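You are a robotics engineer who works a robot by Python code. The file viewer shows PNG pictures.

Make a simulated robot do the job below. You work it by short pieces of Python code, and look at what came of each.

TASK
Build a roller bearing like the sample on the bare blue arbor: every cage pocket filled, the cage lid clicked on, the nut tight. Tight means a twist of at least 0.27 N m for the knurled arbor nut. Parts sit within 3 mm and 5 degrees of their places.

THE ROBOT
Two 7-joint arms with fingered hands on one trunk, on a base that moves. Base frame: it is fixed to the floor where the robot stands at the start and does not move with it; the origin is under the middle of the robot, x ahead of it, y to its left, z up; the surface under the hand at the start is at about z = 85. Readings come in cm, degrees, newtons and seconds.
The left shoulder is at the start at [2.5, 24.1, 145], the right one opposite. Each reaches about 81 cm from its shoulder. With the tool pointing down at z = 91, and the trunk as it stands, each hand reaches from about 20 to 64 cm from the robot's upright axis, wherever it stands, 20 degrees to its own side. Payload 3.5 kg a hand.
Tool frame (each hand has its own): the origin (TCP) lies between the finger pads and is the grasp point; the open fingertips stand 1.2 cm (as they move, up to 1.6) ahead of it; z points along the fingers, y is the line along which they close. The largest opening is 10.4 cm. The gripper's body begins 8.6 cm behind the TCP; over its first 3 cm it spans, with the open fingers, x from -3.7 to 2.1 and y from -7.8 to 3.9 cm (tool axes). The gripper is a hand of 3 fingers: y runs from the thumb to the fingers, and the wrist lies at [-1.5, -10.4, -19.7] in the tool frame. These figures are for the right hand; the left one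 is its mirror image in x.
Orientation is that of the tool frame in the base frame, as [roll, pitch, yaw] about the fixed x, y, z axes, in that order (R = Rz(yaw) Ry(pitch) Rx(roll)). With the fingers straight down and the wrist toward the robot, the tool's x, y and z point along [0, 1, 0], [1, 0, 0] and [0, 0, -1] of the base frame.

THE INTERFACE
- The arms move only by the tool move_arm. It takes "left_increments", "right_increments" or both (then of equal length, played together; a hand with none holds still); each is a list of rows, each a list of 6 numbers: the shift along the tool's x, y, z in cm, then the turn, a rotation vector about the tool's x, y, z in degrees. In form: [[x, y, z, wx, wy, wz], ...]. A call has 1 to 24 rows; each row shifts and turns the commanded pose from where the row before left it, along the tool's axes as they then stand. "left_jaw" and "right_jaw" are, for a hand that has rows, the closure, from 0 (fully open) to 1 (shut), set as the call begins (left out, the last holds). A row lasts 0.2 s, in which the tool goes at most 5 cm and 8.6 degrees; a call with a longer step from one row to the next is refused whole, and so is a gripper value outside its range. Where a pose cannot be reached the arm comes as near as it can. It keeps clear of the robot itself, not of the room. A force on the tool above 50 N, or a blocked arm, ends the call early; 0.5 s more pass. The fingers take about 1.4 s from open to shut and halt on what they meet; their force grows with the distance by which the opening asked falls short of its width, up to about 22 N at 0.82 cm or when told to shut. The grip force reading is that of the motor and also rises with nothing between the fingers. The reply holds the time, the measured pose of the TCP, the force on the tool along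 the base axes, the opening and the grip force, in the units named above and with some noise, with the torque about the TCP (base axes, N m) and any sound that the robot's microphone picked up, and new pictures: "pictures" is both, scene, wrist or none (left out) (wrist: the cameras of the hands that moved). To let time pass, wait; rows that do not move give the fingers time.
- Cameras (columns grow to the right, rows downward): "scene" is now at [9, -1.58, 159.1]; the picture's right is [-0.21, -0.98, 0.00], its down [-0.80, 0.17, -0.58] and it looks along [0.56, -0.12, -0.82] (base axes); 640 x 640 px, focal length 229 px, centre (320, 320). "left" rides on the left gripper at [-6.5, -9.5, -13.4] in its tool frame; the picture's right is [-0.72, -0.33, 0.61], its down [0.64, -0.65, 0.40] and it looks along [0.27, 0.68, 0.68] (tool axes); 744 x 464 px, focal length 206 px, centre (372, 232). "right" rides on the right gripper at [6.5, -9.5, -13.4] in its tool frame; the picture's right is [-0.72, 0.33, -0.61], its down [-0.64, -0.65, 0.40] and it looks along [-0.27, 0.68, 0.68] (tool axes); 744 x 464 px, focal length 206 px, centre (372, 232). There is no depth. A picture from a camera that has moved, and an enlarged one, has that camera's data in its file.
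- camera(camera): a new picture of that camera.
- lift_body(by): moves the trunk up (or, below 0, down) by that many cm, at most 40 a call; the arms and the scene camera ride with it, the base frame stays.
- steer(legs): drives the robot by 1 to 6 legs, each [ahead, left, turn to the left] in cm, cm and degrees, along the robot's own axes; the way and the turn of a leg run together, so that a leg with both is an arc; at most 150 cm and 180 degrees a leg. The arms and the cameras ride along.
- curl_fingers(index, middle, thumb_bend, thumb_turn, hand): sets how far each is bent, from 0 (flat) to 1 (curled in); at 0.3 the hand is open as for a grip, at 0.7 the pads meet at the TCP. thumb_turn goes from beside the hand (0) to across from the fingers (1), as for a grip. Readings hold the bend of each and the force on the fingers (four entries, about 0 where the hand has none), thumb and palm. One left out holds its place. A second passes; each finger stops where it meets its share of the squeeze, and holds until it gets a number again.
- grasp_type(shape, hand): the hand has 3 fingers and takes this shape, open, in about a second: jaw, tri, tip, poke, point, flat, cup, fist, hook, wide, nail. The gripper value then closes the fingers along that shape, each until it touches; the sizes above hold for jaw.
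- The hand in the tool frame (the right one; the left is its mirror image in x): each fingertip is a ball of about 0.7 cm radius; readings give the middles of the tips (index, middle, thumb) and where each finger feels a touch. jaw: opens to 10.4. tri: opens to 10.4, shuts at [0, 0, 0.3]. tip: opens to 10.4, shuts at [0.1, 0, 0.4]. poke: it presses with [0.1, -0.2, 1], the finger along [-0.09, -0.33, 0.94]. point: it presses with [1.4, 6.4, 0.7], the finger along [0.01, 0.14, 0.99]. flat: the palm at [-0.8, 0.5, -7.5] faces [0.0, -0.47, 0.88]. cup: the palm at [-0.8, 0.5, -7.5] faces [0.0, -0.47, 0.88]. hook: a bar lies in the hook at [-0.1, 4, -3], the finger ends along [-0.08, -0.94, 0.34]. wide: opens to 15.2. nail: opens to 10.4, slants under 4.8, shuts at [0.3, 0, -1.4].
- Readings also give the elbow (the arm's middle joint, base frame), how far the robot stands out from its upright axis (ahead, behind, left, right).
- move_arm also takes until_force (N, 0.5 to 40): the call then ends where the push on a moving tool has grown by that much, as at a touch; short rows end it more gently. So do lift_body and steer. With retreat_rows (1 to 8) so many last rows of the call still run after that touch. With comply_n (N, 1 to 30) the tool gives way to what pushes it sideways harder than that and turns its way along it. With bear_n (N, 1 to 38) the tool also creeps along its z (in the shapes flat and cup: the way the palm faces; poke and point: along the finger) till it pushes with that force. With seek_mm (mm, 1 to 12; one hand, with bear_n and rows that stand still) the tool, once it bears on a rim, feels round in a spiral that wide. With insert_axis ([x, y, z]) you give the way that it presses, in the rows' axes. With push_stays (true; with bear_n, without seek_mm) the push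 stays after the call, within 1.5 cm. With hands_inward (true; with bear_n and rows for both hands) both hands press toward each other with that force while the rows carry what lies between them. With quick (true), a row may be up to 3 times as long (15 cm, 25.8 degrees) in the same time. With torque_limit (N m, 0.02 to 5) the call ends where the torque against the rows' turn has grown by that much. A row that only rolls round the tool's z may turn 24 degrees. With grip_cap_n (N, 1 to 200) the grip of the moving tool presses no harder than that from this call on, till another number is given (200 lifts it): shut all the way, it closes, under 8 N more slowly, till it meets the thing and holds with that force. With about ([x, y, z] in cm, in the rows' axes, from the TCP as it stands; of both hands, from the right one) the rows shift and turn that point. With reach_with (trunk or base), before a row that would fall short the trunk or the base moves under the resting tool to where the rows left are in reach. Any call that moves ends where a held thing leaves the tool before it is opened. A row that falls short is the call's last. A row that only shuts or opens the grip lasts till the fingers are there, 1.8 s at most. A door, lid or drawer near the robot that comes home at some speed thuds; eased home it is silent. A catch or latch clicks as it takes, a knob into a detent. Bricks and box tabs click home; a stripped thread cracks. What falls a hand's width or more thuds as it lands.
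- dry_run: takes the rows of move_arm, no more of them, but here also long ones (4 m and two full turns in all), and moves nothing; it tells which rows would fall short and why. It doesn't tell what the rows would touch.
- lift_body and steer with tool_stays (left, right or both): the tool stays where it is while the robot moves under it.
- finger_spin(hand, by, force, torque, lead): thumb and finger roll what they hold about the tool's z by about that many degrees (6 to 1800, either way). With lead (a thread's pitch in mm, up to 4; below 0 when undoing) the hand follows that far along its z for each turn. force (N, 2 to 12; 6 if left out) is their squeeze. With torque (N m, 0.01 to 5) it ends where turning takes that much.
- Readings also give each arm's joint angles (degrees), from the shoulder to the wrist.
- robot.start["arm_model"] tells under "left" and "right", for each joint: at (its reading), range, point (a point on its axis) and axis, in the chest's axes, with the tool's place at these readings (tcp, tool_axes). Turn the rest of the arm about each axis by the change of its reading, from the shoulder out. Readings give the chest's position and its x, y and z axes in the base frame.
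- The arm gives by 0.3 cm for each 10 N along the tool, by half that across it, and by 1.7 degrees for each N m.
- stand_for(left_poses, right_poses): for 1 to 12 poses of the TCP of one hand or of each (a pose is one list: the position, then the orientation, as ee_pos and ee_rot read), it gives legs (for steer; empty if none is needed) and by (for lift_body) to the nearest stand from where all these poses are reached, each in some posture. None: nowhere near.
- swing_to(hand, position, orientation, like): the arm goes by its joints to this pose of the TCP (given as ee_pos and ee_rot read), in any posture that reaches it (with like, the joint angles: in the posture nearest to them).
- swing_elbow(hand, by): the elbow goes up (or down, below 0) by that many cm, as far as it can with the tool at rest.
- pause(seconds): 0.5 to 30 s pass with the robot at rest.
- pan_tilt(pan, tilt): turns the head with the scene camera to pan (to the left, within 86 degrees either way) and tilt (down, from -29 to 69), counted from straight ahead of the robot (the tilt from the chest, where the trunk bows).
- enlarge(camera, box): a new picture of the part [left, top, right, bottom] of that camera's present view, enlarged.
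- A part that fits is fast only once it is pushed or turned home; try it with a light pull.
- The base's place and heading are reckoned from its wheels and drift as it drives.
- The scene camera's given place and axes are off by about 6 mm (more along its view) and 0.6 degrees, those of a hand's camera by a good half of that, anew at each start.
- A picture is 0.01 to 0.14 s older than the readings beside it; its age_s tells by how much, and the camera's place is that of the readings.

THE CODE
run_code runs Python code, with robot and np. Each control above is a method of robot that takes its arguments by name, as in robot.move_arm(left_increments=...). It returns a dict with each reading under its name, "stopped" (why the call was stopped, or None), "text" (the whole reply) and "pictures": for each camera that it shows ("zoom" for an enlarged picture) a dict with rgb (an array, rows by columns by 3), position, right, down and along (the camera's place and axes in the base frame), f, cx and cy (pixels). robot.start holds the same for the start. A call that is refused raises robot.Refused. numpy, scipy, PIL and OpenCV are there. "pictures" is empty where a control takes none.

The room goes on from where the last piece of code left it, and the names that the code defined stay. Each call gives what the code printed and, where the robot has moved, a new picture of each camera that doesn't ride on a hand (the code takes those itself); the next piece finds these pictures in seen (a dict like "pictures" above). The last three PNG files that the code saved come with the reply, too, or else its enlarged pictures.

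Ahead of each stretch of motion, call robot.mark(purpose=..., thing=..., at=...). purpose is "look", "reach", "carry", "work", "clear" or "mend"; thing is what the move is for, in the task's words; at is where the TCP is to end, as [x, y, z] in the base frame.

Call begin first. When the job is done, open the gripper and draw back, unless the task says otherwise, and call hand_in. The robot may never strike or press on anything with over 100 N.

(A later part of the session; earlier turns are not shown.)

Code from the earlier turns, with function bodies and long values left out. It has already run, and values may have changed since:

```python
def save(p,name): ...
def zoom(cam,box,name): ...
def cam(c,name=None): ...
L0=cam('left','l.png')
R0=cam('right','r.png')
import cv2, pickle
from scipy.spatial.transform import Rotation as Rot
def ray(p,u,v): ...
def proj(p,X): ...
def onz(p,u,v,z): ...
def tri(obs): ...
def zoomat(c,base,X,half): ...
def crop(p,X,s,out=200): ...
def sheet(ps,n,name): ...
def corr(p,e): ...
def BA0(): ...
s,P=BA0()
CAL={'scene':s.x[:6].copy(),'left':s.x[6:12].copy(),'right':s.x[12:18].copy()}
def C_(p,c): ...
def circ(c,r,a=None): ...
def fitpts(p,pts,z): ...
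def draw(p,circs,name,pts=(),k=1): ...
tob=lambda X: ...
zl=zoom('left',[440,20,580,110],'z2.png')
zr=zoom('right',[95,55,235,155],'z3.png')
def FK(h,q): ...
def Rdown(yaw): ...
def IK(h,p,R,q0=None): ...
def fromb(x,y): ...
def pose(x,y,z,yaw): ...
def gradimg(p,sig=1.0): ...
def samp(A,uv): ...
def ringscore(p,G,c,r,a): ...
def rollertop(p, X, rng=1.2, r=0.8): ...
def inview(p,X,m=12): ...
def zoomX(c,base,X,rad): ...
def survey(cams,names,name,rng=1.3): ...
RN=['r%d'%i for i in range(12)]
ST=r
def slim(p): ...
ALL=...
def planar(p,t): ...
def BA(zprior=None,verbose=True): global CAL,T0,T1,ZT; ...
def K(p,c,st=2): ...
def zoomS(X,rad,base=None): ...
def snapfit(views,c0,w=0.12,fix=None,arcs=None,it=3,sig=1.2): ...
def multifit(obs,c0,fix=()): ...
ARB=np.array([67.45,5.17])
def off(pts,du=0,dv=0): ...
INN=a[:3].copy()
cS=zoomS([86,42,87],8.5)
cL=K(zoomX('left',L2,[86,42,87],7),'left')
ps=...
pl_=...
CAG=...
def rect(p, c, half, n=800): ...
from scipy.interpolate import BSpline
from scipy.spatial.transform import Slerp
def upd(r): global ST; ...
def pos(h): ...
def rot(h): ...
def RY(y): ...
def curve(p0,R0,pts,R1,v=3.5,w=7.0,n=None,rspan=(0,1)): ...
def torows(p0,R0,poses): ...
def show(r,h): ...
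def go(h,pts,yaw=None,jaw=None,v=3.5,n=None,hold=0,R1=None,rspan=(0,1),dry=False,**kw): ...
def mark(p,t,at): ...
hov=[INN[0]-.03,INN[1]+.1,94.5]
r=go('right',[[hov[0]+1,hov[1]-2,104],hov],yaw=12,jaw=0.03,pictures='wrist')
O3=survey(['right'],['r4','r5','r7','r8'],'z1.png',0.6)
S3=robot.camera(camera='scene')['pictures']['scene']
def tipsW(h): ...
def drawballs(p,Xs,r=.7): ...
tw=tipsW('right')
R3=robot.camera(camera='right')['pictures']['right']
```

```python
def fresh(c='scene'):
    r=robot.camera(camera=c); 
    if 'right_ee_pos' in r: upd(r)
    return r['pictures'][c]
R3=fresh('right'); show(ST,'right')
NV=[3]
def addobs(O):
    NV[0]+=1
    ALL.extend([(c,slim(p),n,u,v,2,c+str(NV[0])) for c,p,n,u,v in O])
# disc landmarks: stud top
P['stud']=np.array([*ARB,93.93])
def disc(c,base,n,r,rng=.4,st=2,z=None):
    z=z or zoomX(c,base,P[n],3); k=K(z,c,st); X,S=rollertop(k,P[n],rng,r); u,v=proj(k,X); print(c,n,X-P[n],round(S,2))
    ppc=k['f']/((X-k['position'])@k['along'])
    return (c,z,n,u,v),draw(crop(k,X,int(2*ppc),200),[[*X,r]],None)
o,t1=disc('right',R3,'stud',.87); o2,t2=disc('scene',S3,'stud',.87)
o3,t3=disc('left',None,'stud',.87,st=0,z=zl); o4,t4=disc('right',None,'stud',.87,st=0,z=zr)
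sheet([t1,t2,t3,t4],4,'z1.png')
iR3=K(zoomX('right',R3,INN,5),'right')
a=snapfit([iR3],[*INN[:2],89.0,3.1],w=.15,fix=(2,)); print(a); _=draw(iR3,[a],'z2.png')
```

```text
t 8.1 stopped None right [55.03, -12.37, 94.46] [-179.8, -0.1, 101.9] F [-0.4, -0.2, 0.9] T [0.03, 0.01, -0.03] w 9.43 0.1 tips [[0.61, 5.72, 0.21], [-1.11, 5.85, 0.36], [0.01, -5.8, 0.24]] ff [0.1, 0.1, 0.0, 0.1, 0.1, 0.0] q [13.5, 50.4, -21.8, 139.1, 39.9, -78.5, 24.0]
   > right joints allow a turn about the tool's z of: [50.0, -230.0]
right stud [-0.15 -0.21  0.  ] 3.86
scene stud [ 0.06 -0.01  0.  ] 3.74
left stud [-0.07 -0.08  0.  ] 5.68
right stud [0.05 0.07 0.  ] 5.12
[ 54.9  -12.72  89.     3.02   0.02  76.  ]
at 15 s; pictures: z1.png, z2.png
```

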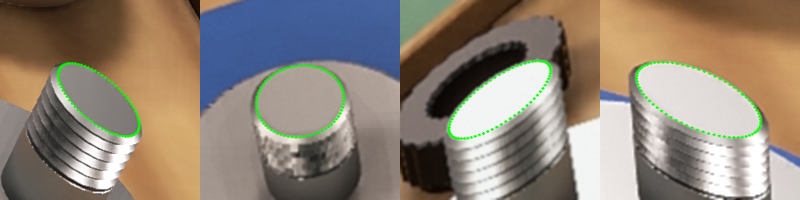

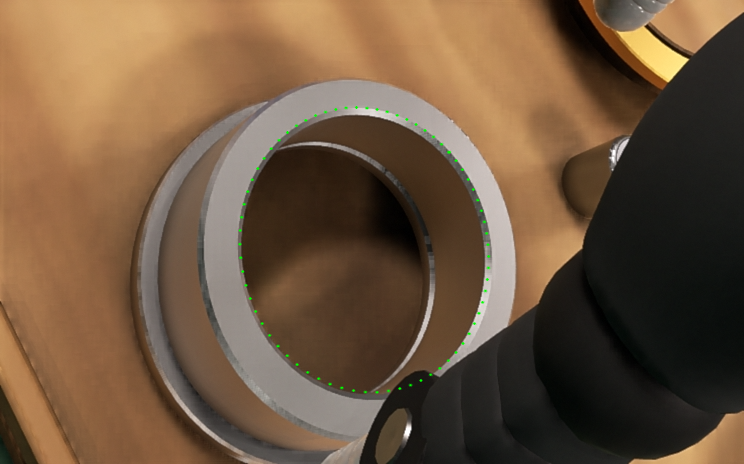

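```python
print(list(robot.camera(camera='right').keys()))
ALL.extend([(c,slim(p),n,u,v,0,c+'0') for c,p,n,u,v in (o3,o4)])
addobs(O3[:2]+[o,o2])
V=BA(); print({k:v for k,v in V.items()})
def camT(p,h,r):
    R=Rot.from_euler('xyz',r[h+'_ee_rot'],degrees=True).as_matrix(); return R.T@(p['position']-np.array(r[h+'_ee_pos'])),R.T@np.stack([p['right'],p['down'],p['along']],1)
np.set_printoptions(precision=3)
print(camT(r['pictures']['right'],'right',r)); print(camT(R3,'right',r)); print(camT(R0,'right',robot.start)); print(camT(L0,'left',robot.start))
print([robot.camera(camera='right')['pictures']['right']['position'] for i in range(4)])
np.set_printoptions(precision=2)
```

```text
['stopped', 'text', 'taken', 'pictures']
cost 39.66986726359386 123
{'scene': array([ 0.09,  0.31, -0.61, -0.06, -0.21, -0.56]), 'left': array([-0.11, -0.28,  0.59, -0.01,  0.04, -0.39]), 'right': array([ 0.01,  0.08, -0.11,  0.24, -0.03,  0.2 ])} 88.17798491382803 {0: array([-0.09, -0.22, -0.5 ]), 1: array([ 0.03, -0.02, -0.01]), 2: array([0., 0., 0.])}
sd [0.13 0.14 0.17 0.08 0.09 0.1  0.15 0.14 0.19 0.1  0.09 0.09 0.12 0.12 0.16 0.09 0.09 0.09 0.19 0.07 0.07 0.05 0.04 0.05 0.04] [0.21 0.19 0.19]
{'left0': array([-0.04, -0.  ,  0.01,  0.  , -0.09, -0.03]), 'left1': array([ 0.01, -0.03,  0.02,  0.02,  0.02, -0.06]), 'left2': array([ 0.02,  0.02, -0.02, -0.02,  0.07,  0.05]), 'right0': array([ 0.01,  0.03,  0.01, -0.01,  0.01,  0.02]), 'right1': array([-0.04,  0.01,  0.  , -0.04, -0.04, -0.02]), 'right2': array([ 0.03, -0.01, -0.01,  0.02,  0.02, -0.  ]), 'right4': array([ 0.  , -0.02, -0.01,  0.05,  0.01,  0.02]), 'scene0': array([ 0.  ,  0.  , -0.01,  0.01, -0.02,  0.  ]), 'scene1': array([ 0.01,  0.  , -0.01, -0.02,  0.  , -0.02]), 'scene2': array([-0.01, -0.  ,  0.02,  0.01,  0.01, -0.  ]),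 'scene4': array([ 0.,  0.,  0., -0.,  0., -0.])}
(array([  6.467,  -9.429, -13.296]), array([[-0.717, -0.644, -0.268],
       [ 0.328, -0.651,  0.685],
       [-0.615,  0.403,  0.678]]))
(array([  6.455,  -9.422, -13.326]), array([[-0.717, -0.643, -0.268],
       [ 0.328, -0.651,  0.684],
       [-0.615,  0.403,  0.678]]))
(array([  6.6 ,  -9.41, -13.46]), array([[-0.719, -0.641, -0.268],
       [ 0.326, -0.652,  0.685],
       [-0.614,  0.405,  0.678]]))
(array([ -6.477,  -9.499, -13.29 ]), array([[-0.72 ,  0.639,  0.269],
       [-0.325, -0.654,  0.683],
       [ 0.612,  0.405,  0.679]]))
[array([ 44.53,  -8.01, 107.83]), array([ 44.53,  -8.01, 107.83]), array([ 44.53,  -8.01, 107.83]), array([ 44.53,  -8.01, 107.83])]
at 19 s; pictures: none, as the robot has not moved
```

```python
PREF={'r0':[93.23,51.04,88.29],'r1':[89.82,52.31,88.29],'r2':[70.7,44.57,88.29],'r3':[70.6,33.69,88.29],'r4':[71.4,26.64,88.29],'r5':[84.94,4.29,88.29],'r6':[63.2,-17.3,88.29],'r7':[50.76,-21.48,88.29],'r8':[47.93,-25.,88.29],'r9':[68.19,-47.23,88.29],'r10':[61.97,-46.71,88.29],'r11':[52.8,-42.09,88.29]}
def fx(X):
    A=np.array([PREF[n] for n in RN]);B=np.array([P[n] for n in RN])
    M=np.linalg.lstsq(np.c_[A[:,:2],np.ones(12)],B-A,rcond=None)[0]
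    return np.asarray(X,float)+np.r_[X[0],X[1],1]@M
INN=np.array([54.99,-12.6,89.0])
print(fx(INN),fx([*ARB,93.93]),P['stud'])
PAIRS={'left':[camT(L0,'left',robot.start)],'right':[camT(r['pictures']['right'],'right',r),camT(R0,'right',robot.start)]}
c=fx(INN); Rg=RY(12); g=np.array([c[0],c[1],88.55])+Rg@[0.125,0,0]
r=go('right',[g],yaw=12,v=2.0,pictures='wrist'); PAIRS['right'].append(camT(r['pictures']['right'],'right',r))
r=upd(robot.move_arm(right_increments=[[0]*6]*2,right_jaw=1.0,pictures='wrist')); show(r,'right'); PAIRS['right'].append(camT(r['pictures']['right'],'right',r))
save(r['pictures']['right'],'r.png'); print([p[0] for p in PAIRS['right']])
```

```text
[ 55.17 -12.76  88.89] [67.63  5.06 93.82] [67.65  5.07 93.88]
t 22.5 stopped None right [55.07, -12.76, 88.29] [179.9, 0.3, 101.9] F [0.0, -0.3, -0.6] T [0.01, 0.03, 0.01] w 9.43 0.0 tips [[0.61, 5.72, 0.21], [-1.11, 5.85, 0.36], [0.01, -5.8, 0.24]] ff [0.0, 0.0, 0.1, 0.0, 0.1, 0.0] q [6.1, 49.0, -24.7, 132.4, 32.3, -67.5, 20.5]
   > right joints allow a turn about the tool's z of: [90.0, -230.0]
t 24.2 stopped None right [55.02, -12.77, 88.3] [180.0, 0.3, 101.9] F [-0.3, -0.6, 0.5] T [-0.01, 0.02, 0.05] w 7.06 22.2 tips [[0.57, 4.46, 0.4], [-1.04, 4.56, 0.34], [-0.03, -4.13, 0.31]] ff [12.9, 7.3, 0.0, 0.0, 21.3, 0.0] q [6.1, 49.1, -24.7, 132.4, 32.3, -67.6, 20.5]
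   > right_touch: [[0.52, 4.13, 0.32], [-0.98, 4.08, 0.41], [0.06, -3.58, 0.32]]
   > right joints allow a turn about the tool's z of: [90.0, -230.0]
[array([  6.47,  -9.43, -13.3 ]), array([  6.6 ,  -9.41, -13.46]), array([  6.46,  -9.5 , -13.47]), array([  6.46,  -9.52, -13.46])]
at 24 s; pictures: scene, r.png
```

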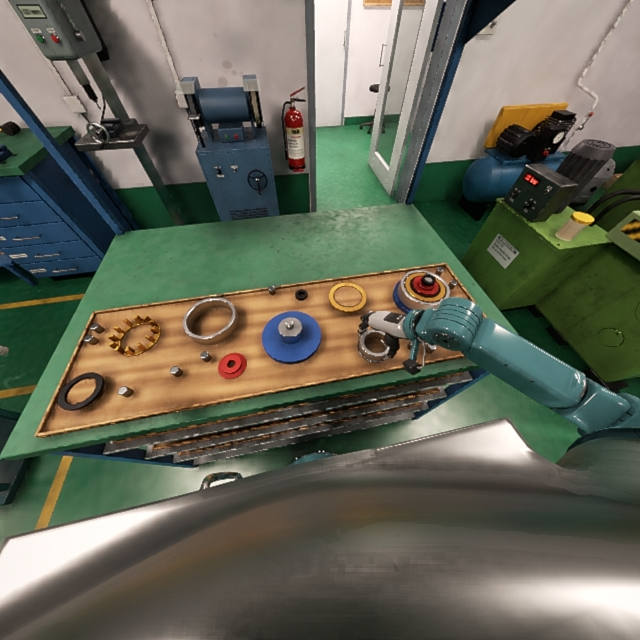

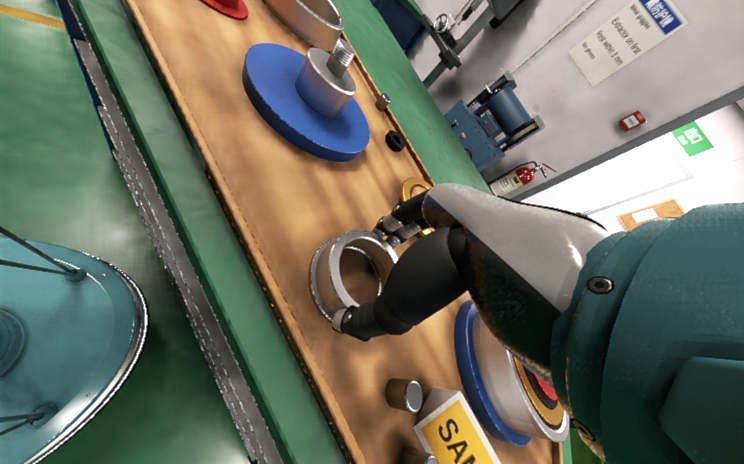

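```python
CT={'right':(np.array([6.5,-9.47,-13.4]),np.mean([p[1] for p in PAIRS['right']],0)),'left':(np.array([-6.5,-9.47,-13.4]),None)}
U,_,Vt=np.linalg.svd(CT['right'][1]); Rr=U@Vt; CT['right']=(CT['right'][0],Rr)
Mx=np.diag([-1.,1,1]); CT['left']=(CT['left'][0],Mx@Rr@np.diag([-1.,1,1])); print(CT['left'][1]-PAIRS['left'][0][1])
def camPose(h,p=None):
    p=p or robot.camera(camera=h)['pictures'][h]
    Rm=np.stack([p['right'],p['down'],p['along']],1); U,_,Vt=np.linalg.svd(Rm); R=U@Vt@CT[h][1].T
    return p['position']-R@CT[h][0],R
p_,R_=camPose('right'); print(p_,Rot.from_matrix(R_).as_euler('xyz',degrees=True))
Rn=fresh('right'); Sn=fresh('scene')
iR4=K(zoomX('right',Rn,c,5),'right'); iS4=zoomS(c,6,Sn)
a=snapfit([iR4],[*c,3.12],w=.3,fix=(2,3)); b=snapfit([iS4],[*c,3.12],w=.3,fix=(2,3)); a2=snapfit([iR4],[*a[:3],3.8],w=.1,fix=(2,)); b2=snapfit([iS4],[*b[:3],3.8],w=.1,fix=(2,))
print(a,a2,b,b2,R_.T@(a[:3]-p_),R_.T@(b[:3]-p_))
_=draw(iR4,[a,a2],'z1.png');_=draw(iS4,[b,b2],'z2.png')
```

```text
[[ 0.  0. -0.]
 [-0.  0.  0.]
 [ 0. -0. -0.]]
[ 54.98 -12.8   88.36] [180.     0.23 101.91]
[ 54.96 -13.02  88.89   3.12   0.04  54.  ] [ 55.04 -12.86  88.89   3.77   0.01  45.  ] [ 55.17 -12.77  88.89   3.12   0.02  74.  ] [ 55.17 -12.76  88.89   3.79   0.    58.  ] [-0.21 -0.06 -0.53] [-0.01  0.19 -0.53]
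at 24 s; pictures: z1.png, z2.png
```

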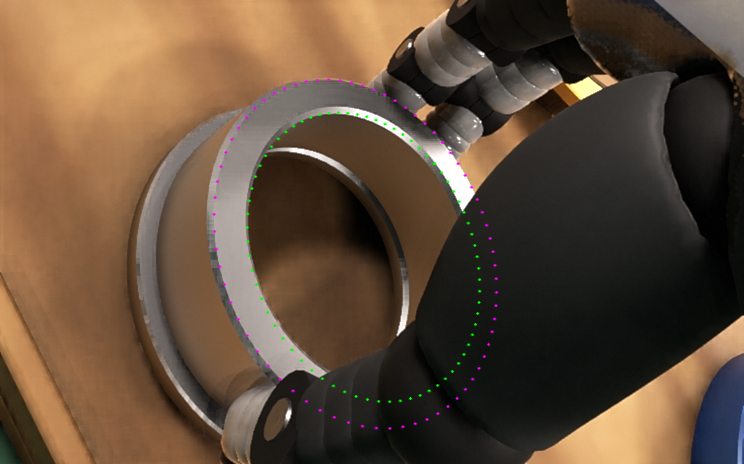

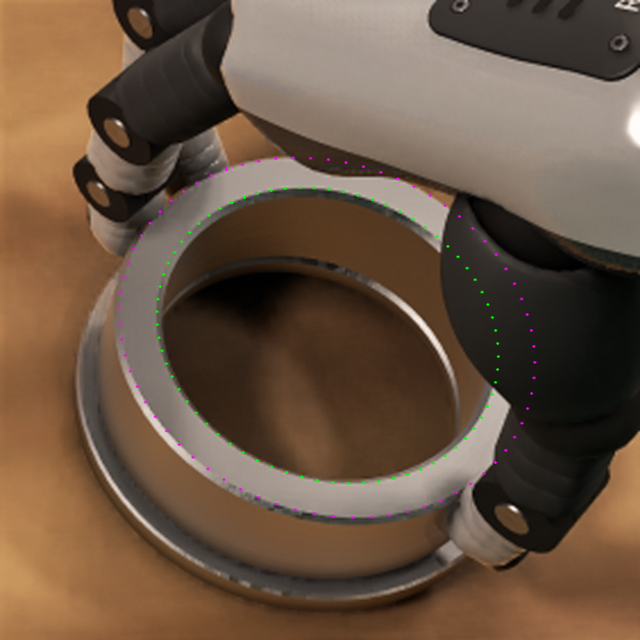

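```python
def go(h,pts,yaw=None,jaw=None,v=3.5,n=None,hold=0,R1=None,rspan=(0,1),dry=False,quiet=False,**kw):
    p0,R0=camPose(h)
    if R1 is None: R1=R0 if yaw is None else RY(yaw)
    rows=torows(p0,R0,curve(p0,R0,pts,R1,v,n=n,rspan=rspan))+[[0.]*6]*hold
    if dry: print(len(rows),robot.dry_run(**{h+'_increments':rows})['text']); return
    a={h+'_increments':rows}
    if jaw is not None: a[h+'_jaw']=float(jaw)
    r=upd(robot.move_arm(**a,**kw))
    if not quiet: show(r,h)
    p1,R2=camPose(h); print('   cam-pose',p1,'err',p1-np.asarray(pts[-1]),'rot err',np.degrees(Rot.from_matrix(R2@R1.T).as_rotvec()))
    return r
AX=np.array([67.64,5.07]); ZB=87.52   # arbor axis, base top
offI=np.array([-0.03,0.2,0]); Rg=RY(12)
tg=np.r_[AX,0]-Rg@offI
mark('carry','inner ring',[tg[0],tg[1],90.1])
r=go('right',[[p_[0],p_[1],99.5],[tg[0],tg[1],101.5],[tg[0],tg[1],94.4]],yaw=12,v=3,hold=2)
Rn=fresh('right'); Sn=fresh('scene'); p_,R_=camPose('right')
c=p_+R_@[*offI[:2],-0.53]
iS4=zoomS(c-[0,0,2],7,Sn); iR4=K(zoomX('right',Rn,c-[0,0,2],6),'right')
b2=snapfit([iS4],[*c,3.79],w=.1,fix=(2,3)); print(b2)
_=draw(iS4,[b2,[*AX,93.85,.87],[*AX,ZB,3]],'z1.png');_=draw(iR4,[b2,[*AX,93.85,.87],[*AX,ZB,3]],'z2.png')
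```

```text
t 28.5 stopped None right [67.39, 5.24, 94.7] [179.8, -0.1, 102.0] F [-0.2, 1.2, -5.2] T [0.0, -0.01, -0.04] w 7.0 22.4 tips [[0.57, 4.46, 0.4], [-1.04, 4.56, 0.34], [-0.03, -4.13, 0.31]] ff [13.0, 7.4, 0.1, 0.1, 20.4, 0.0] q [42.1, 13.9, -51.6, 114.1, 20.2, -91.1, 33.9]
   > right_touch: [[0.57, 4.18, 0.39], [-0.98, 4.13, 0.42], [0.04, -3.53, 0.28]]
   > right joints allow a turn about the tool's z of: [50.0, -200.0]
   cam-pose [67.42  5.23 94.7 ] err [-0.02  0.17  0.3 ] rot err [ 0.19 -0.08 -0.15]
[67.5   5.27 95.23  3.79  0.02 50.  ]
at 29 s; pictures: scene, z1.png, z2.png
```

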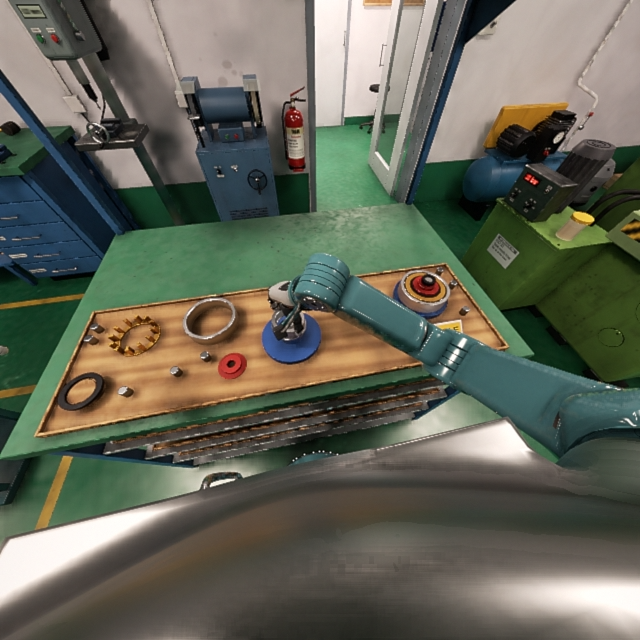

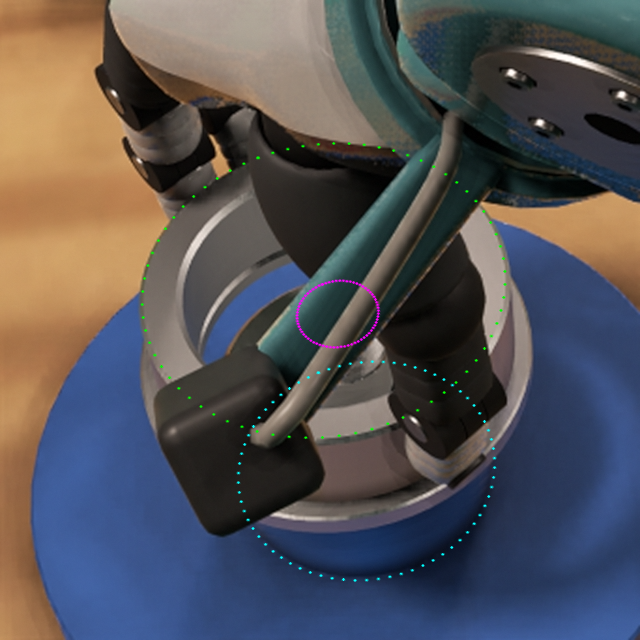

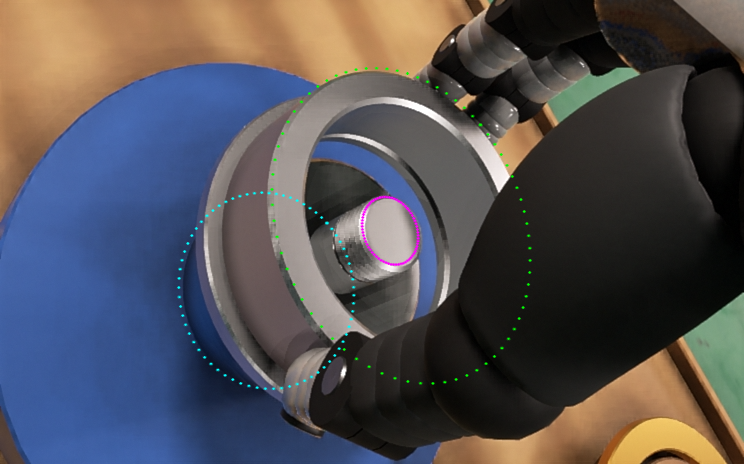

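```python
o,t1=disc('right',Rn,'stud',.87); Ox=survey(['right'],['r4','r5','r3'],'z1.png',0.6)
a2=snapfit([iR4],[*c,3.79],w=.12,fix=(2,3)); print(a2, R_.T@(a2[:3]-p_))
ab=snapfit([iR4],[*AX,ZB,7.77],w=.15,fix=(2,)); print('base',ab)
ab=snapfit([iS4],[*AX,ZB,7.77],w=.15,fix=(2,)); print('base scene',ab)
_=draw(iR4,[a2],'z2.png'); save(t1,'z3.png')
```

```text
right stud [ 0.   -0.08  0.  ] 2.56
0 right r4 [ 0.   -0.07  0.  ] 3.97
1 right r5 [ 0.48 -0.01  0.  ] 0.67
2 right r3 [ 0.02 -0.07  0.  ] 3.67
[67.44  5.19 95.23  3.79  0.03 41.  ] [-0.04  0.02 -0.53]
base [67.62  5.   87.52  7.77  0.01 39.  ]
base scene [67.65  5.09 87.52  7.79  0.   30.  ]
at 29 s; pictures: z1.png, z2.png, z3.png
```

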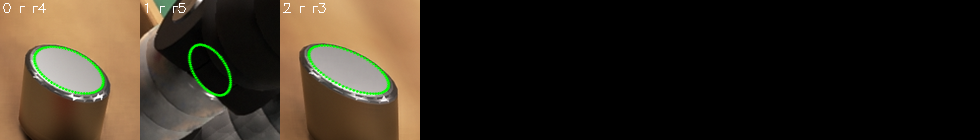

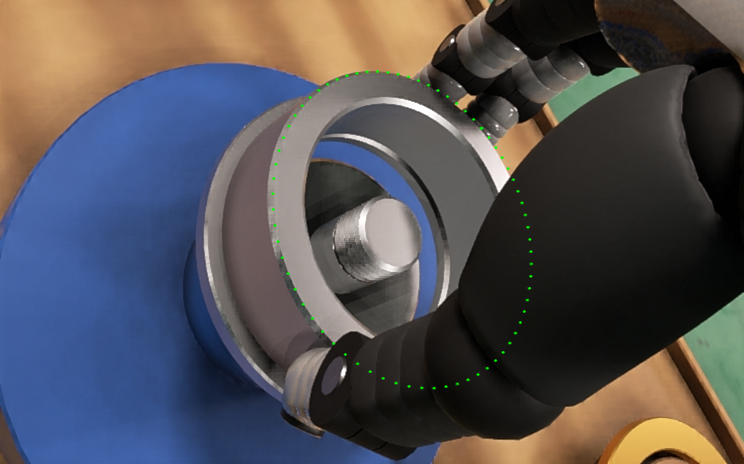

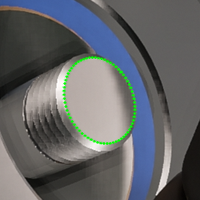

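```python
addobs([o,Ox[0],Ox[2]])
def rel(h,ds,**kw):
    # base-frame shifts as rows
    p0,R0=camPose(h); rows=[[float(x) for x in np.r_[R0.T@np.asarray(d,float),0,0,0]] for d in ds]
    r=upd(robot.move_arm(**{h+'_increments':rows},**kw)); show(r,h); print('   cam-pose',camPose(h)[0]); return r
r=rel('right',[[.17,-.185,-.2],[0,0,-.3],[0,0,-.3],[0,0,-.3]]+[[0,0,-.5]]*7+[[0,0,-.2]]*2,until_force=9)
Rn=fresh('right'); save(zoomX('right',Rn,[*AX,90],7),'z1.png')
```

```text
t 31.8 stopped stopped in row 13 (right hand): the force on the tool changed by as much as was asked; the commanded pose now lies on the row's line, as far along as the tool got right [67.65, 4.98, 90.25] [179.8, -0.1, 101.9] F [-1.0, 0.3, -0.4] T [-0.05, 0.0, -0.06] w 7.02 22.0 tips [[0.57, 4.46, 0.4], [-1.08, 4.38, 0.39], [-0.01, -4.12, 0.26]] ff [13.4, 7.8, 0.0, 0.0, 21.0, 0.0] q [38.0, 15.1, -53.4, 109.9, 16.9, -83.4, 33.1]
   > right_touch: [[0.48, 4.1, 0.36], [-0.93, 4.02, 0.35], [0.01, -3.66, 0.29]]
   > right joints allow a turn about the tool's z of: [60.0, -190.0]
   > stopped in row 13 (right hand): the force on the tool changed by as much as was asked; the commanded pose now lies on the row's line, as far along as the tool got
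   cam-pose [67.71  4.98 90.27]
at 32 s; pictures: scene, z1.png
```

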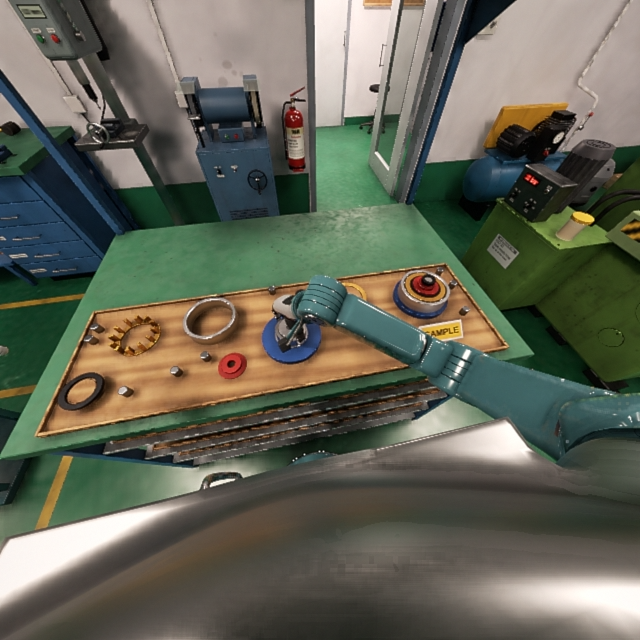

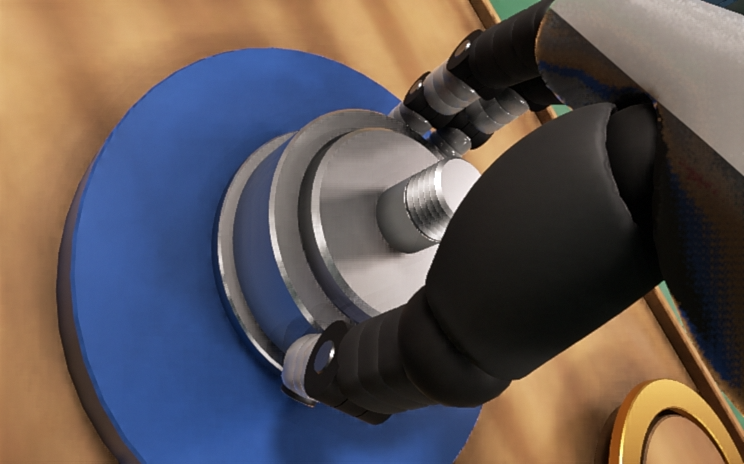

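```python
V=BA(verbose=False); print(CAL,ZT,P['stud'])
def go2(specs,dry=False,hold=0,**kw):
    a={};info={}
    for h,s in specs.items():
        p0,R0=camPose(h); R1=s.get('R1'); R1=R1 if R1 is not None else (R0 if s.get('yaw') is None else RY(s['yaw']))
        info[h]=(p0,R0,R1,len(curve(p0,R0,s['pts'],R1,s.get('v',3.5),rspan=s.get('rspan',(0,1)))))
    n=max(i[3] for i in info.values())
    for h,s in specs.items():
        p0,R0,R1,_=info[h]
        a[h+'_increments']=torows(p0,R0,curve(p0,R0,s['pts'],R1,n=n,rspan=s.get('rspan',(0,1))))+[[0.]*6]*hold
        if s.get('jaw') is not None and not dry: a[h+'_jaw']=float(s['jaw'])
    if dry: print(n,robot.dry_run(**a)['text']); return
    r=upd(robot.move_arm(**a,**kw))
    for h,s in specs.items():
        show(r,h); p1,R2=camPose(h); print('   cam-pose',p1,'err',p1-np.asarray(s['pts'][-1]),'rot err',np.degrees(Rot.from_matrix(R2@info[h][2].T).as_rotvec()))
    return r
def jaw(h,j,n=1,**kw):
    r=upd(robot.move_arm(**{h+'_increments':[[0.]*6]*n,h+'_jaw':float(j)},**kw)); show(r,h); return r
mark('clear','inner ring',[67.7,5,98])
jaw('right',0.08)
pr=camPose('right')[0]; cg=fx(CAG); print('cage',cg)
go('right',[[pr[0],pr[1],99],[P['r6'][0],P['r6'][1]+3,100],[*P['r6'][:2],93]],yaw=-15,dry=True)
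go('left',[[cg[0]-2,cg[1]+1,101],[*cg[:2],92]],yaw=-13.3,dry=True)
go('right',[[pr[0],pr[1],94.5]],v=2.5)
mark('reach','cage',[*cg[:2],88.2])
r=upd(robot.grasp_type(shape='wide',hand='left')); show(r,'left')
pr=camPose('right')[0]
r=go2({'right':dict(pts=[[pr[0],pr[1]-1,99],[P['r6'][0],P['r6'][1]+3,99],[*P['r6'][:2],92]],yaw=-15,jaw=0.6),'left':dict(pts=[[cg[0]-2,cg[1]+1,101],[*cg[:2],92]],yaw=-13.3,jaw=0.15)},pictures='wrist')
save(r['pictures']['left'],'l.png');save(r['pictures']['right'],'r.png')
```

```text
{'scene': array([ 0.08,  0.29, -0.55, -0.06, -0.2 , -0.55]), 'left': array([-0.09, -0.33,  0.63,  0.  ,  0.04, -0.37]), 'right': array([ 0.01,  0.06, -0.08,  0.22, -0.02,  0.2 ])} 88.18340518361481 [67.67  5.04 93.88]
t 33.2 stopped None right [67.65, 4.87, 90.17] [179.8, -0.1, 102.0] F [0.2, 0.9, 0.4] T [0.02, 0.02, 0.0] w 9.71 0.0 tips [[0.65, 5.06, 0.47], [-1.08, 5.53, 0.32], [-0.05, -5.58, 0.3]] ff [0.4, 0.0, 0.0, 0.1, 0.0, 0.0] q [37.9, 15.3, -53.4, 109.9, 17.0, -83.2, 33.0]
   > right_touch: [[0.53, 4.11, -0.27], -, -]
   > right joints allow a turn about the tool's z of: [60.0, -190.0]
cage [86.3  41.8  88.84]
12 every row is in reach
right fingertips at the last pose, as now bent (base frame): [[68.6, -18.1, 92.4], [68.6, -19.8, 92.5], [58.1, -16.0, 92.7]]
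11 every row is in reach
left fingertips at the last pose, as now bent (base frame): [[91.8, 39.7, 91.8], [92.3, 41.3, 91.7], [80.6, 43.0, 91.8]]
t 34.6 stopped None right [67.65, 4.97, 94.36] [179.8, -0.1, 102.0] F [0.5, 0.3, 0.3] T [-0.01, 0.05, 0.02] w 9.69 0.0 tips [[0.64, 5.03, 0.53], [-1.08, 5.53, 0.32], [-0.05, -5.58, 0.3]] ff [0.0, 0.0, 0.0, 0.0, 0.1, 0.0] q [41.4, 14.1, -51.1, 113.8, 20.0, -90.6, 33.2]
   > right joints allow a turn about the tool's z of: [50.0, -200.0]
   cam-pose [67.54  4.92 94.42] err [-0.13  0.05 -0.08] rot err [-0.01  0.05  0.1 ]
t 35.5 stopped None left [67.32, 50.93, 108.14] [180.0, 0.0, 74.6] F [-0.1, 0.2, 0.9] T [-0.02, 0.03, 0.03] w 15.07 0.0 tips [[-0.59, 8.22, -1.34], [1.11, 8.21, -1.18], [0.01, -8.25, -1.41]] ff [0.0, 0.1, 0.0, 0.0, 0.1, 0.0] q [0.5, 45.7, 48.1, 137.0, 65.3, -110.2, 10.4]
t 38.2 stopped None right [63.6, -17.35, 91.91] [-179.6, 0.0, 75.2] F [0.5, 0.0, 0.7] T [0.01, -0.01, -0.02] w 4.14 0.0 tips [[0.54, 2.83, 0.45], [-1.12, 2.75, 0.46], [-0.02, -2.91, 0.32]] ff [0.0, 0.0, 0.0, 0.0, 0.0, 0.0] q [24.9, 38.8, -28.3, 121.1, 23.1, -85.1, 39.5]
   > left joints allow a turn about the tool's z of: [100.0, -150.0]
   > right joints allow a turn about the tool's z of: [70.0, -220.0]
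   cam-pose [ 63.57 -17.4   91.79] err [ 0.15  0.07 -0.21] rot err [-0.02  0.38  0.1 ]
t 38.2 stopped None left [86.14, 41.8, 92.11] [-180.0, 0.4, 76.7] F [0.4, 0.1, 0.5] T [0.0, 0.02, -0.02] w 12.84 0.0 tips [[-0.63, 7.1, -0.59], [1.16, 7.14, -0.44], [-0.02, -7.18, -0.6]] ff [0.0, 0.0, 0.0, 0.1, 0.1, 0.1] q [25.8, 45.3, -11.0, 97.5, 39.4, -71.6, 15.9]
   > left joints allow a turn about the tool's z of: [100.0, -150.0]
   > right joints allow a turn about the tool's z of: [70.0, -220.0]
   cam-pose [86.15 41.76 92.09] err [-0.15 -0.05  0.09] rot err [-0.26  0.11  0.  ]
at 38 s; pictures: scene, l.png, r.png
```

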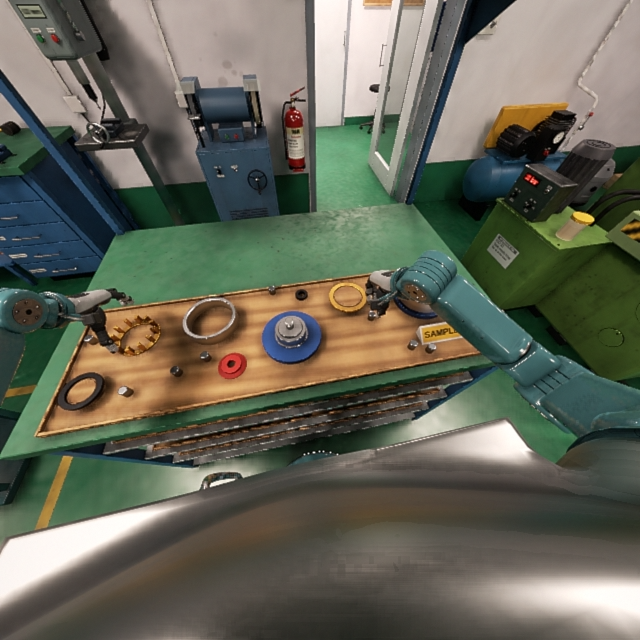

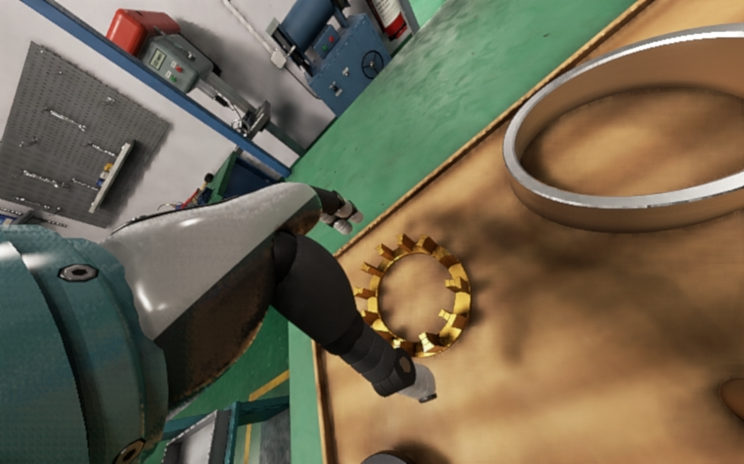

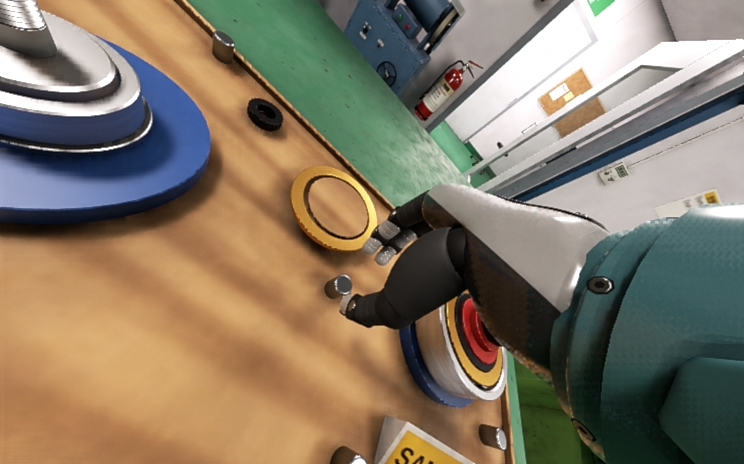

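```python
from scipy.optimize import minimize
RP=4.93
def postoutline(ri=4.37,ro=5.5,rp=1.04):
    pts=[];nr=[]
    c=RP*np.array([np.cos(np.radians(15)),np.sin(np.radians(15))])
    side=[]
    for t in np.radians(np.linspace(-130,-20,200)):
        q=c+rp*np.array([np.cos(t),np.sin(t)])
        if ri<=q[0]<=ro: side.append((q,(c-q)/rp))
    for i in np.linspace(3,len(side)-4,7).astype(int):
        q,n=side[i]; pts+= [q,q*[1,-1]]; nr+=[n,n*[1,-1]]
    for y in np.linspace(-.38,.38,6): pts.append([ro,y]); nr.append([1,0])
    for y in np.linspace(-.2,.2,4): pts.append([ri,y]); nr.append([-1,0])
    return np.array(pts),np.array(nr)
PO,PN=postoutline()
def cagepts(x,y,z,ph,idx=range(12)):
    X=[];N=[]
    for k in idx:
        a=np.radians(ph+30*k); R=np.array([[np.cos(a),-np.sin(a)],[np.sin(a),np.cos(a)]])
        X.append(np.c_[PO@R.T+[x,y],np.full(len(PO),z)]); N.append(np.c_[PN@R.T,np.zeros(len(PO))])
    return np.concatenate(X),np.concatenate(N)
def cagefit(p,x0,rng=.3,arng=3,freez=False,idx=range(12)):
    ps_=p if isinstance(p,list) else [p]
    x=np.array(x0,float)
    def score(x,Gs):
        X,N=cagepts(*x,idx); T=np.c_[-N[:,1],N[:,0],N[:,2]]; tot=0
        for p,G in zip(ps_,Gs):
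            uv=proj(p,X); t=proj(p,X+1e-3*T)-uv; t/=np.linalg.norm(t,axis=1,keepdims=True)
            g=samp(G[0],uv)*t[:,1:]-samp(G[1],uv)*t[:,:1]; tot+=np.sqrt(np.linalg.norm(g,axis=1)+1e-6).mean()
        return tot/len(ps_)
    ppc=[p['f']/((x[:3]-p['position'])@p['along']) for p in ps_]
    Gs=[gradimg(p,max(1,0.05*k)) for p,k in zip(ps_,ppc)]
    g=np.arange(-rng,rng+1e-6,.1)
    best=max(((score(x+[a,b,0,c],Gs),a,b,c) for a in g for b in g for c in np.arange(-arng,arng+.01,1.5)))
    x=x+[best[1],best[2],0,best[3]]
    Gs=[gradimg(p,max(1,0.025*k)) for p,k in zip(ps_,ppc)]
    M=np.array([1,1,1. if freez else 0,10])
    s=minimize(lambda d:-score(x+d*M,Gs),np.zeros(4),method='Nelder-Mead',options=dict(initial_simplex=np.r_[np.zeros((1,4)),np.eye(4)*.05],xatol=2e-3,fatol=1e-4))
    return np.r_[x+s.x*M,-s.fun]
def drawpts(p,X,col=(0,255,0)):
    im=np.ascontiguousarray(p['rgb']).copy()
    for u,v in proj(p,X): cv2.circle(im,(int((u-.5)*16),int((v-.5)*16)),12,col,-1,cv2.LINE_AA,4)
    return dict(p,rgb=im)
Ln=fresh('left');Rn=fresh('right');Sn=fresh('scene')
cL5raw=zoomX('left',Ln,cg-[0,0,1],6.5); cL5=K(cL5raw,'left'); cS5=zoomS(cg-[0,0,1],8,Sn)
fL=cagefit(cL5,[*cg,16.7]); fS=cagefit(cS5,[*cg,16.7]); fB=cagefit([cL5,cS5],[*cg,16.7],freez=True); print(fL,fS,fB)
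save(drawpts(cL5,cagepts(*fL[:4])[0]),'z1.png'); save(drawpts(cS5,cagepts(*fS[:4])[0]),'z2.png')
aS5=zoomS([*AX,89],8,Sn); it=snapfit([aS5],[*P['stud'][:2],90.6,3.79],w=.1,fix=(0,1),arcs=(-100,100)); print('inner top',it); _=draw(aS5,[it],'z3.png')
```

```text
[86.23 41.77 88.84 16.78  4.34] [86.22 41.81 88.84 16.75  4.08] [86.23 41.79 88.84 16.81  4.05]
inner top [67.67  5.04 90.67  3.79  0.01 54.  ]
at 38 s; pictures: z1.png, z2.png, z3.png
```

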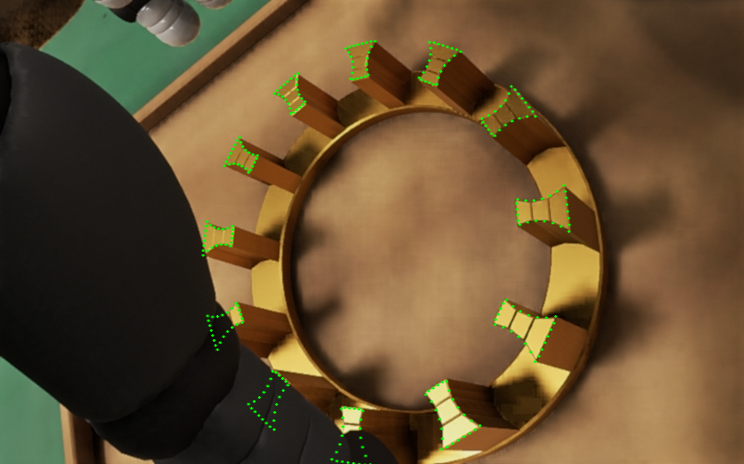

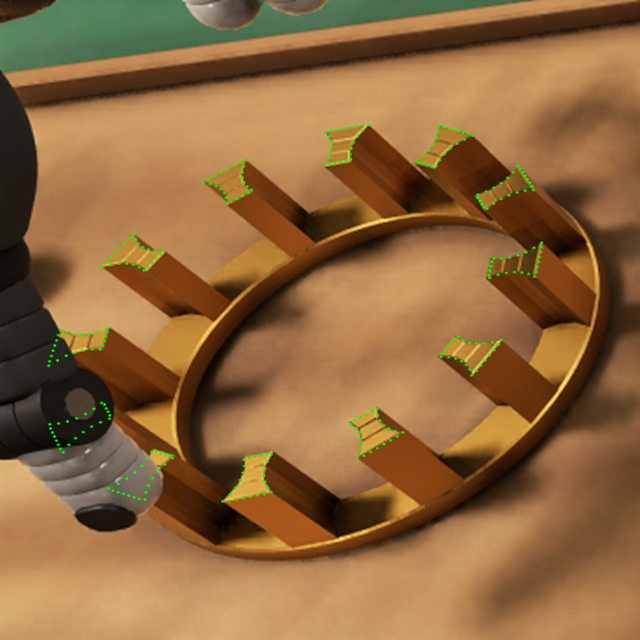

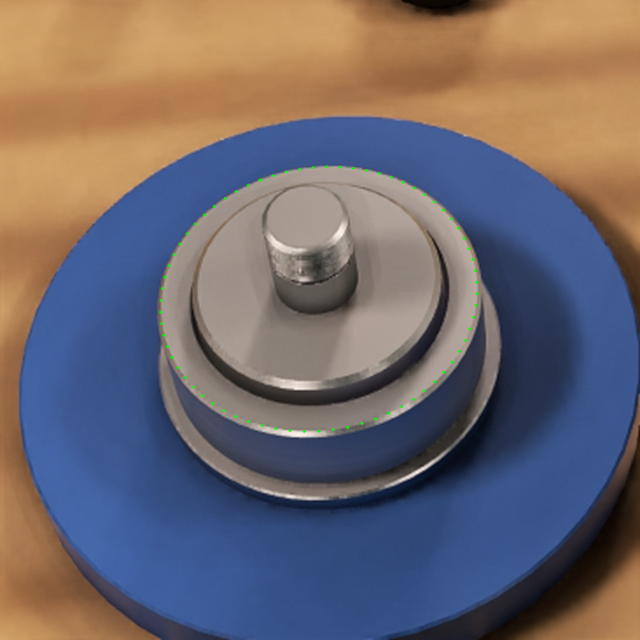

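```python
Rg=RY(-14.4); g=np.array([86.23,41.79,87.95])-Rg@[0.13,0,0]
r=go('left',[g],yaw=-14.4,v=1.6)
r=jaw('left',0.36,n=2,grip_cap_n=16)
Ln=fresh('left'); Sn=fresh('scene')
cL6=K(zoomX('left',Ln,cg-[0,0,1],6.5),'left'); cS6=zoomS(cg-[0,0,1],8,Sn)
fL=cagefit(cL6,[*cg,16.7]); fS=cagefit(cS6,[*cg,16.7]); print(fL,fS)
save(drawpts(cL6,cagepts(*fL[:4])[0]),'z1.png'); save(drawpts(cS6,cagepts(*fS[:4])[0]),'z2.png')
```

```text
t 39.4 stopped None left [86.35, 41.57, 87.83] [-179.9, 0.0, 75.3] F [-0.8, 0.5, -0.6] T [-0.02, -0.01, -0.01] w 12.84 0.1 tips [[-0.63, 7.1, -0.59], [1.16, 7.14, -0.44], [-0.02, -7.18, -0.6]] ff [0.1, 0.0, 0.0, 0.1, 0.0, 0.0] q [23.5, 43.1, -12.6, 92.7, 37.8, -65.0, 12.9]
   > left joints allow a turn about the tool's z of: [90.0, -140.0]
   cam-pose [86.21 41.53 87.85] err [ 0.01 -0.14 -0.1 ] rot err [-0.06  0.11 -0.1 ]
t 40.7 stopped None left [86.37, 41.5, 87.99] [-179.9, 0.0, 75.3] F [-1.8, 0.3, 2.1] T [0.0, 0.16, 0.05] w 9.67 8.2 tips [[-0.5, 4.6, 0.56], [1.17, 6.52, 0.3], [0.04, -5.64, 0.14]] ff [0.0, 10.4, 0.1, 0.1, 13.7, 0.1] q [23.6, 43.2, -12.5, 92.8, 37.9, -65.2, 12.9]
   > left_touch: [-, [0.95, 6.01, 0.28], [-0.11, -4.91, -0.78]]
   > left joints allow a turn about the tool's z of: [90.0, -140.0]
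[86.66 41.66 88.84 17.22  3.  ] [86.63 41.68 88.84 17.17  3.22]
at 41 s; pictures: scene, z1.png, z2.png
```

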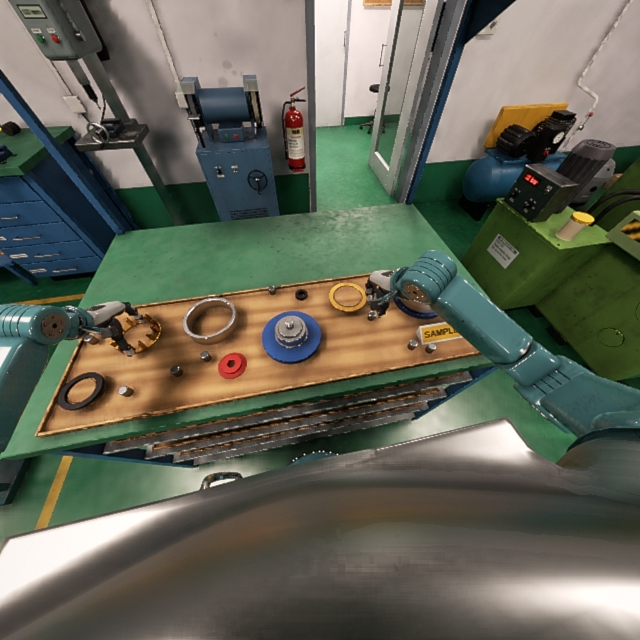

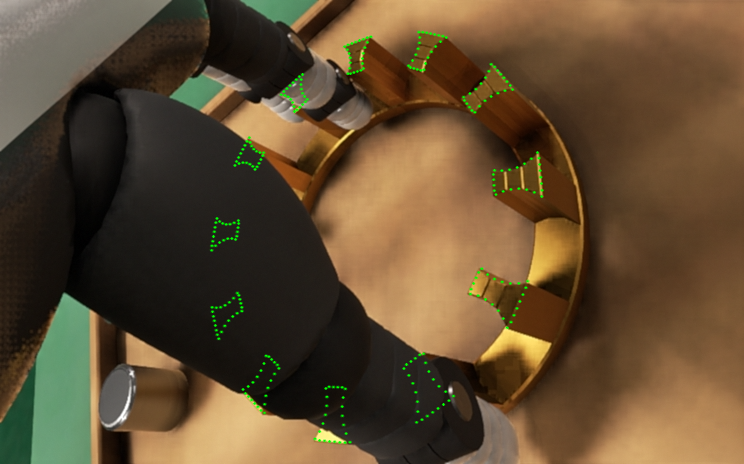

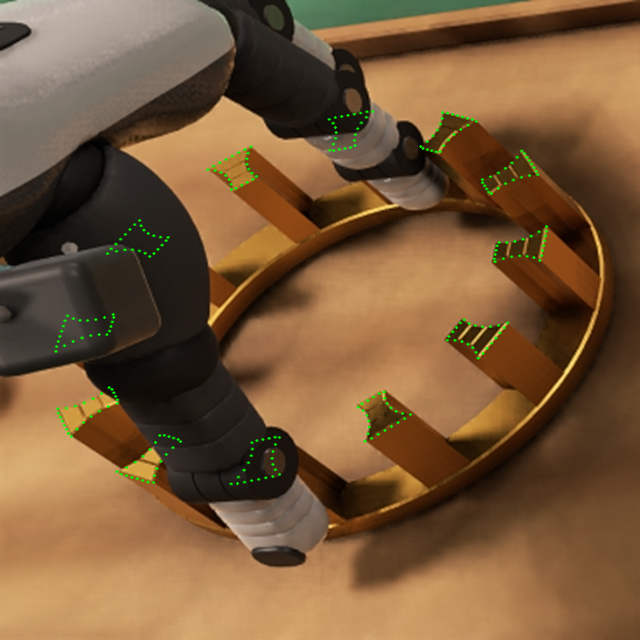

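```python
print(ST['left_bend'],ST['right_bend'],ST['left_finger forces']); p_,R_=camPose('left'); print(R_.T@(np.array([86.65,41.67,88.84])-p_))
```

```text
[0.38, 0.27, 0.34, 0.97] [0.54, 0.54, 0.54, 1.0] [0.0, 10.4, 0.1, 0.1, 13.7, 0.1]
[ 0.11  0.45 -0.85]
at 41 s; pictures: none, as the robot has not moved
```

```python
mark('mend','cage',p_)
r=upd(robot.curl_fingers(index=0.285,hand='left')); show(r,'left'); print(r['left_bend'])
Ln=fresh('left'); Sn=fresh('scene')
cL6=K(zoomX('left',Ln,cg-[0,0,1],6.5),'left'); cS6=zoomS(cg-[0,0,1],8,Sn)
fL=cagefit(cL6,[86.65,41.67,88.84,17]); fS=cagefit(cS6,[86.65,41.67,88.84,17]); print(fL,fS)
save(drawpts(cS6,cagepts(*fS[:4])[0]),'z2.png')
```

```text
t 41.7 stopped None left [86.4, 41.51, 87.93] [-179.7, 0.1, 75.4] F [0.6, 0.5, 1.8] T [0.04, 0.2, 0.0] w 10.34 10.0 tips [[-0.66, 6.02, 0.27], [1.19, 6.45, 0.34], [-0.04, -5.82, 0.2]] ff [0.5, 8.7, 0.0, 0.0, 10.4, 0.1] q [23.9, 43.2, -12.7, 92.6, 38.1, -65.5, 12.9]
   > left_touch: [[0.04, 6.0, 0.22], [1.02, 6.04, 0.31], [-0.08, -4.98, -0.67]]
[0.29, 0.27, 0.32, 0.97]
[86.58 41.61 88.84 17.08  2.67] [86.67 41.67 88.84 17.    3.33]
at 42 s; pictures: scene, z2.png
```

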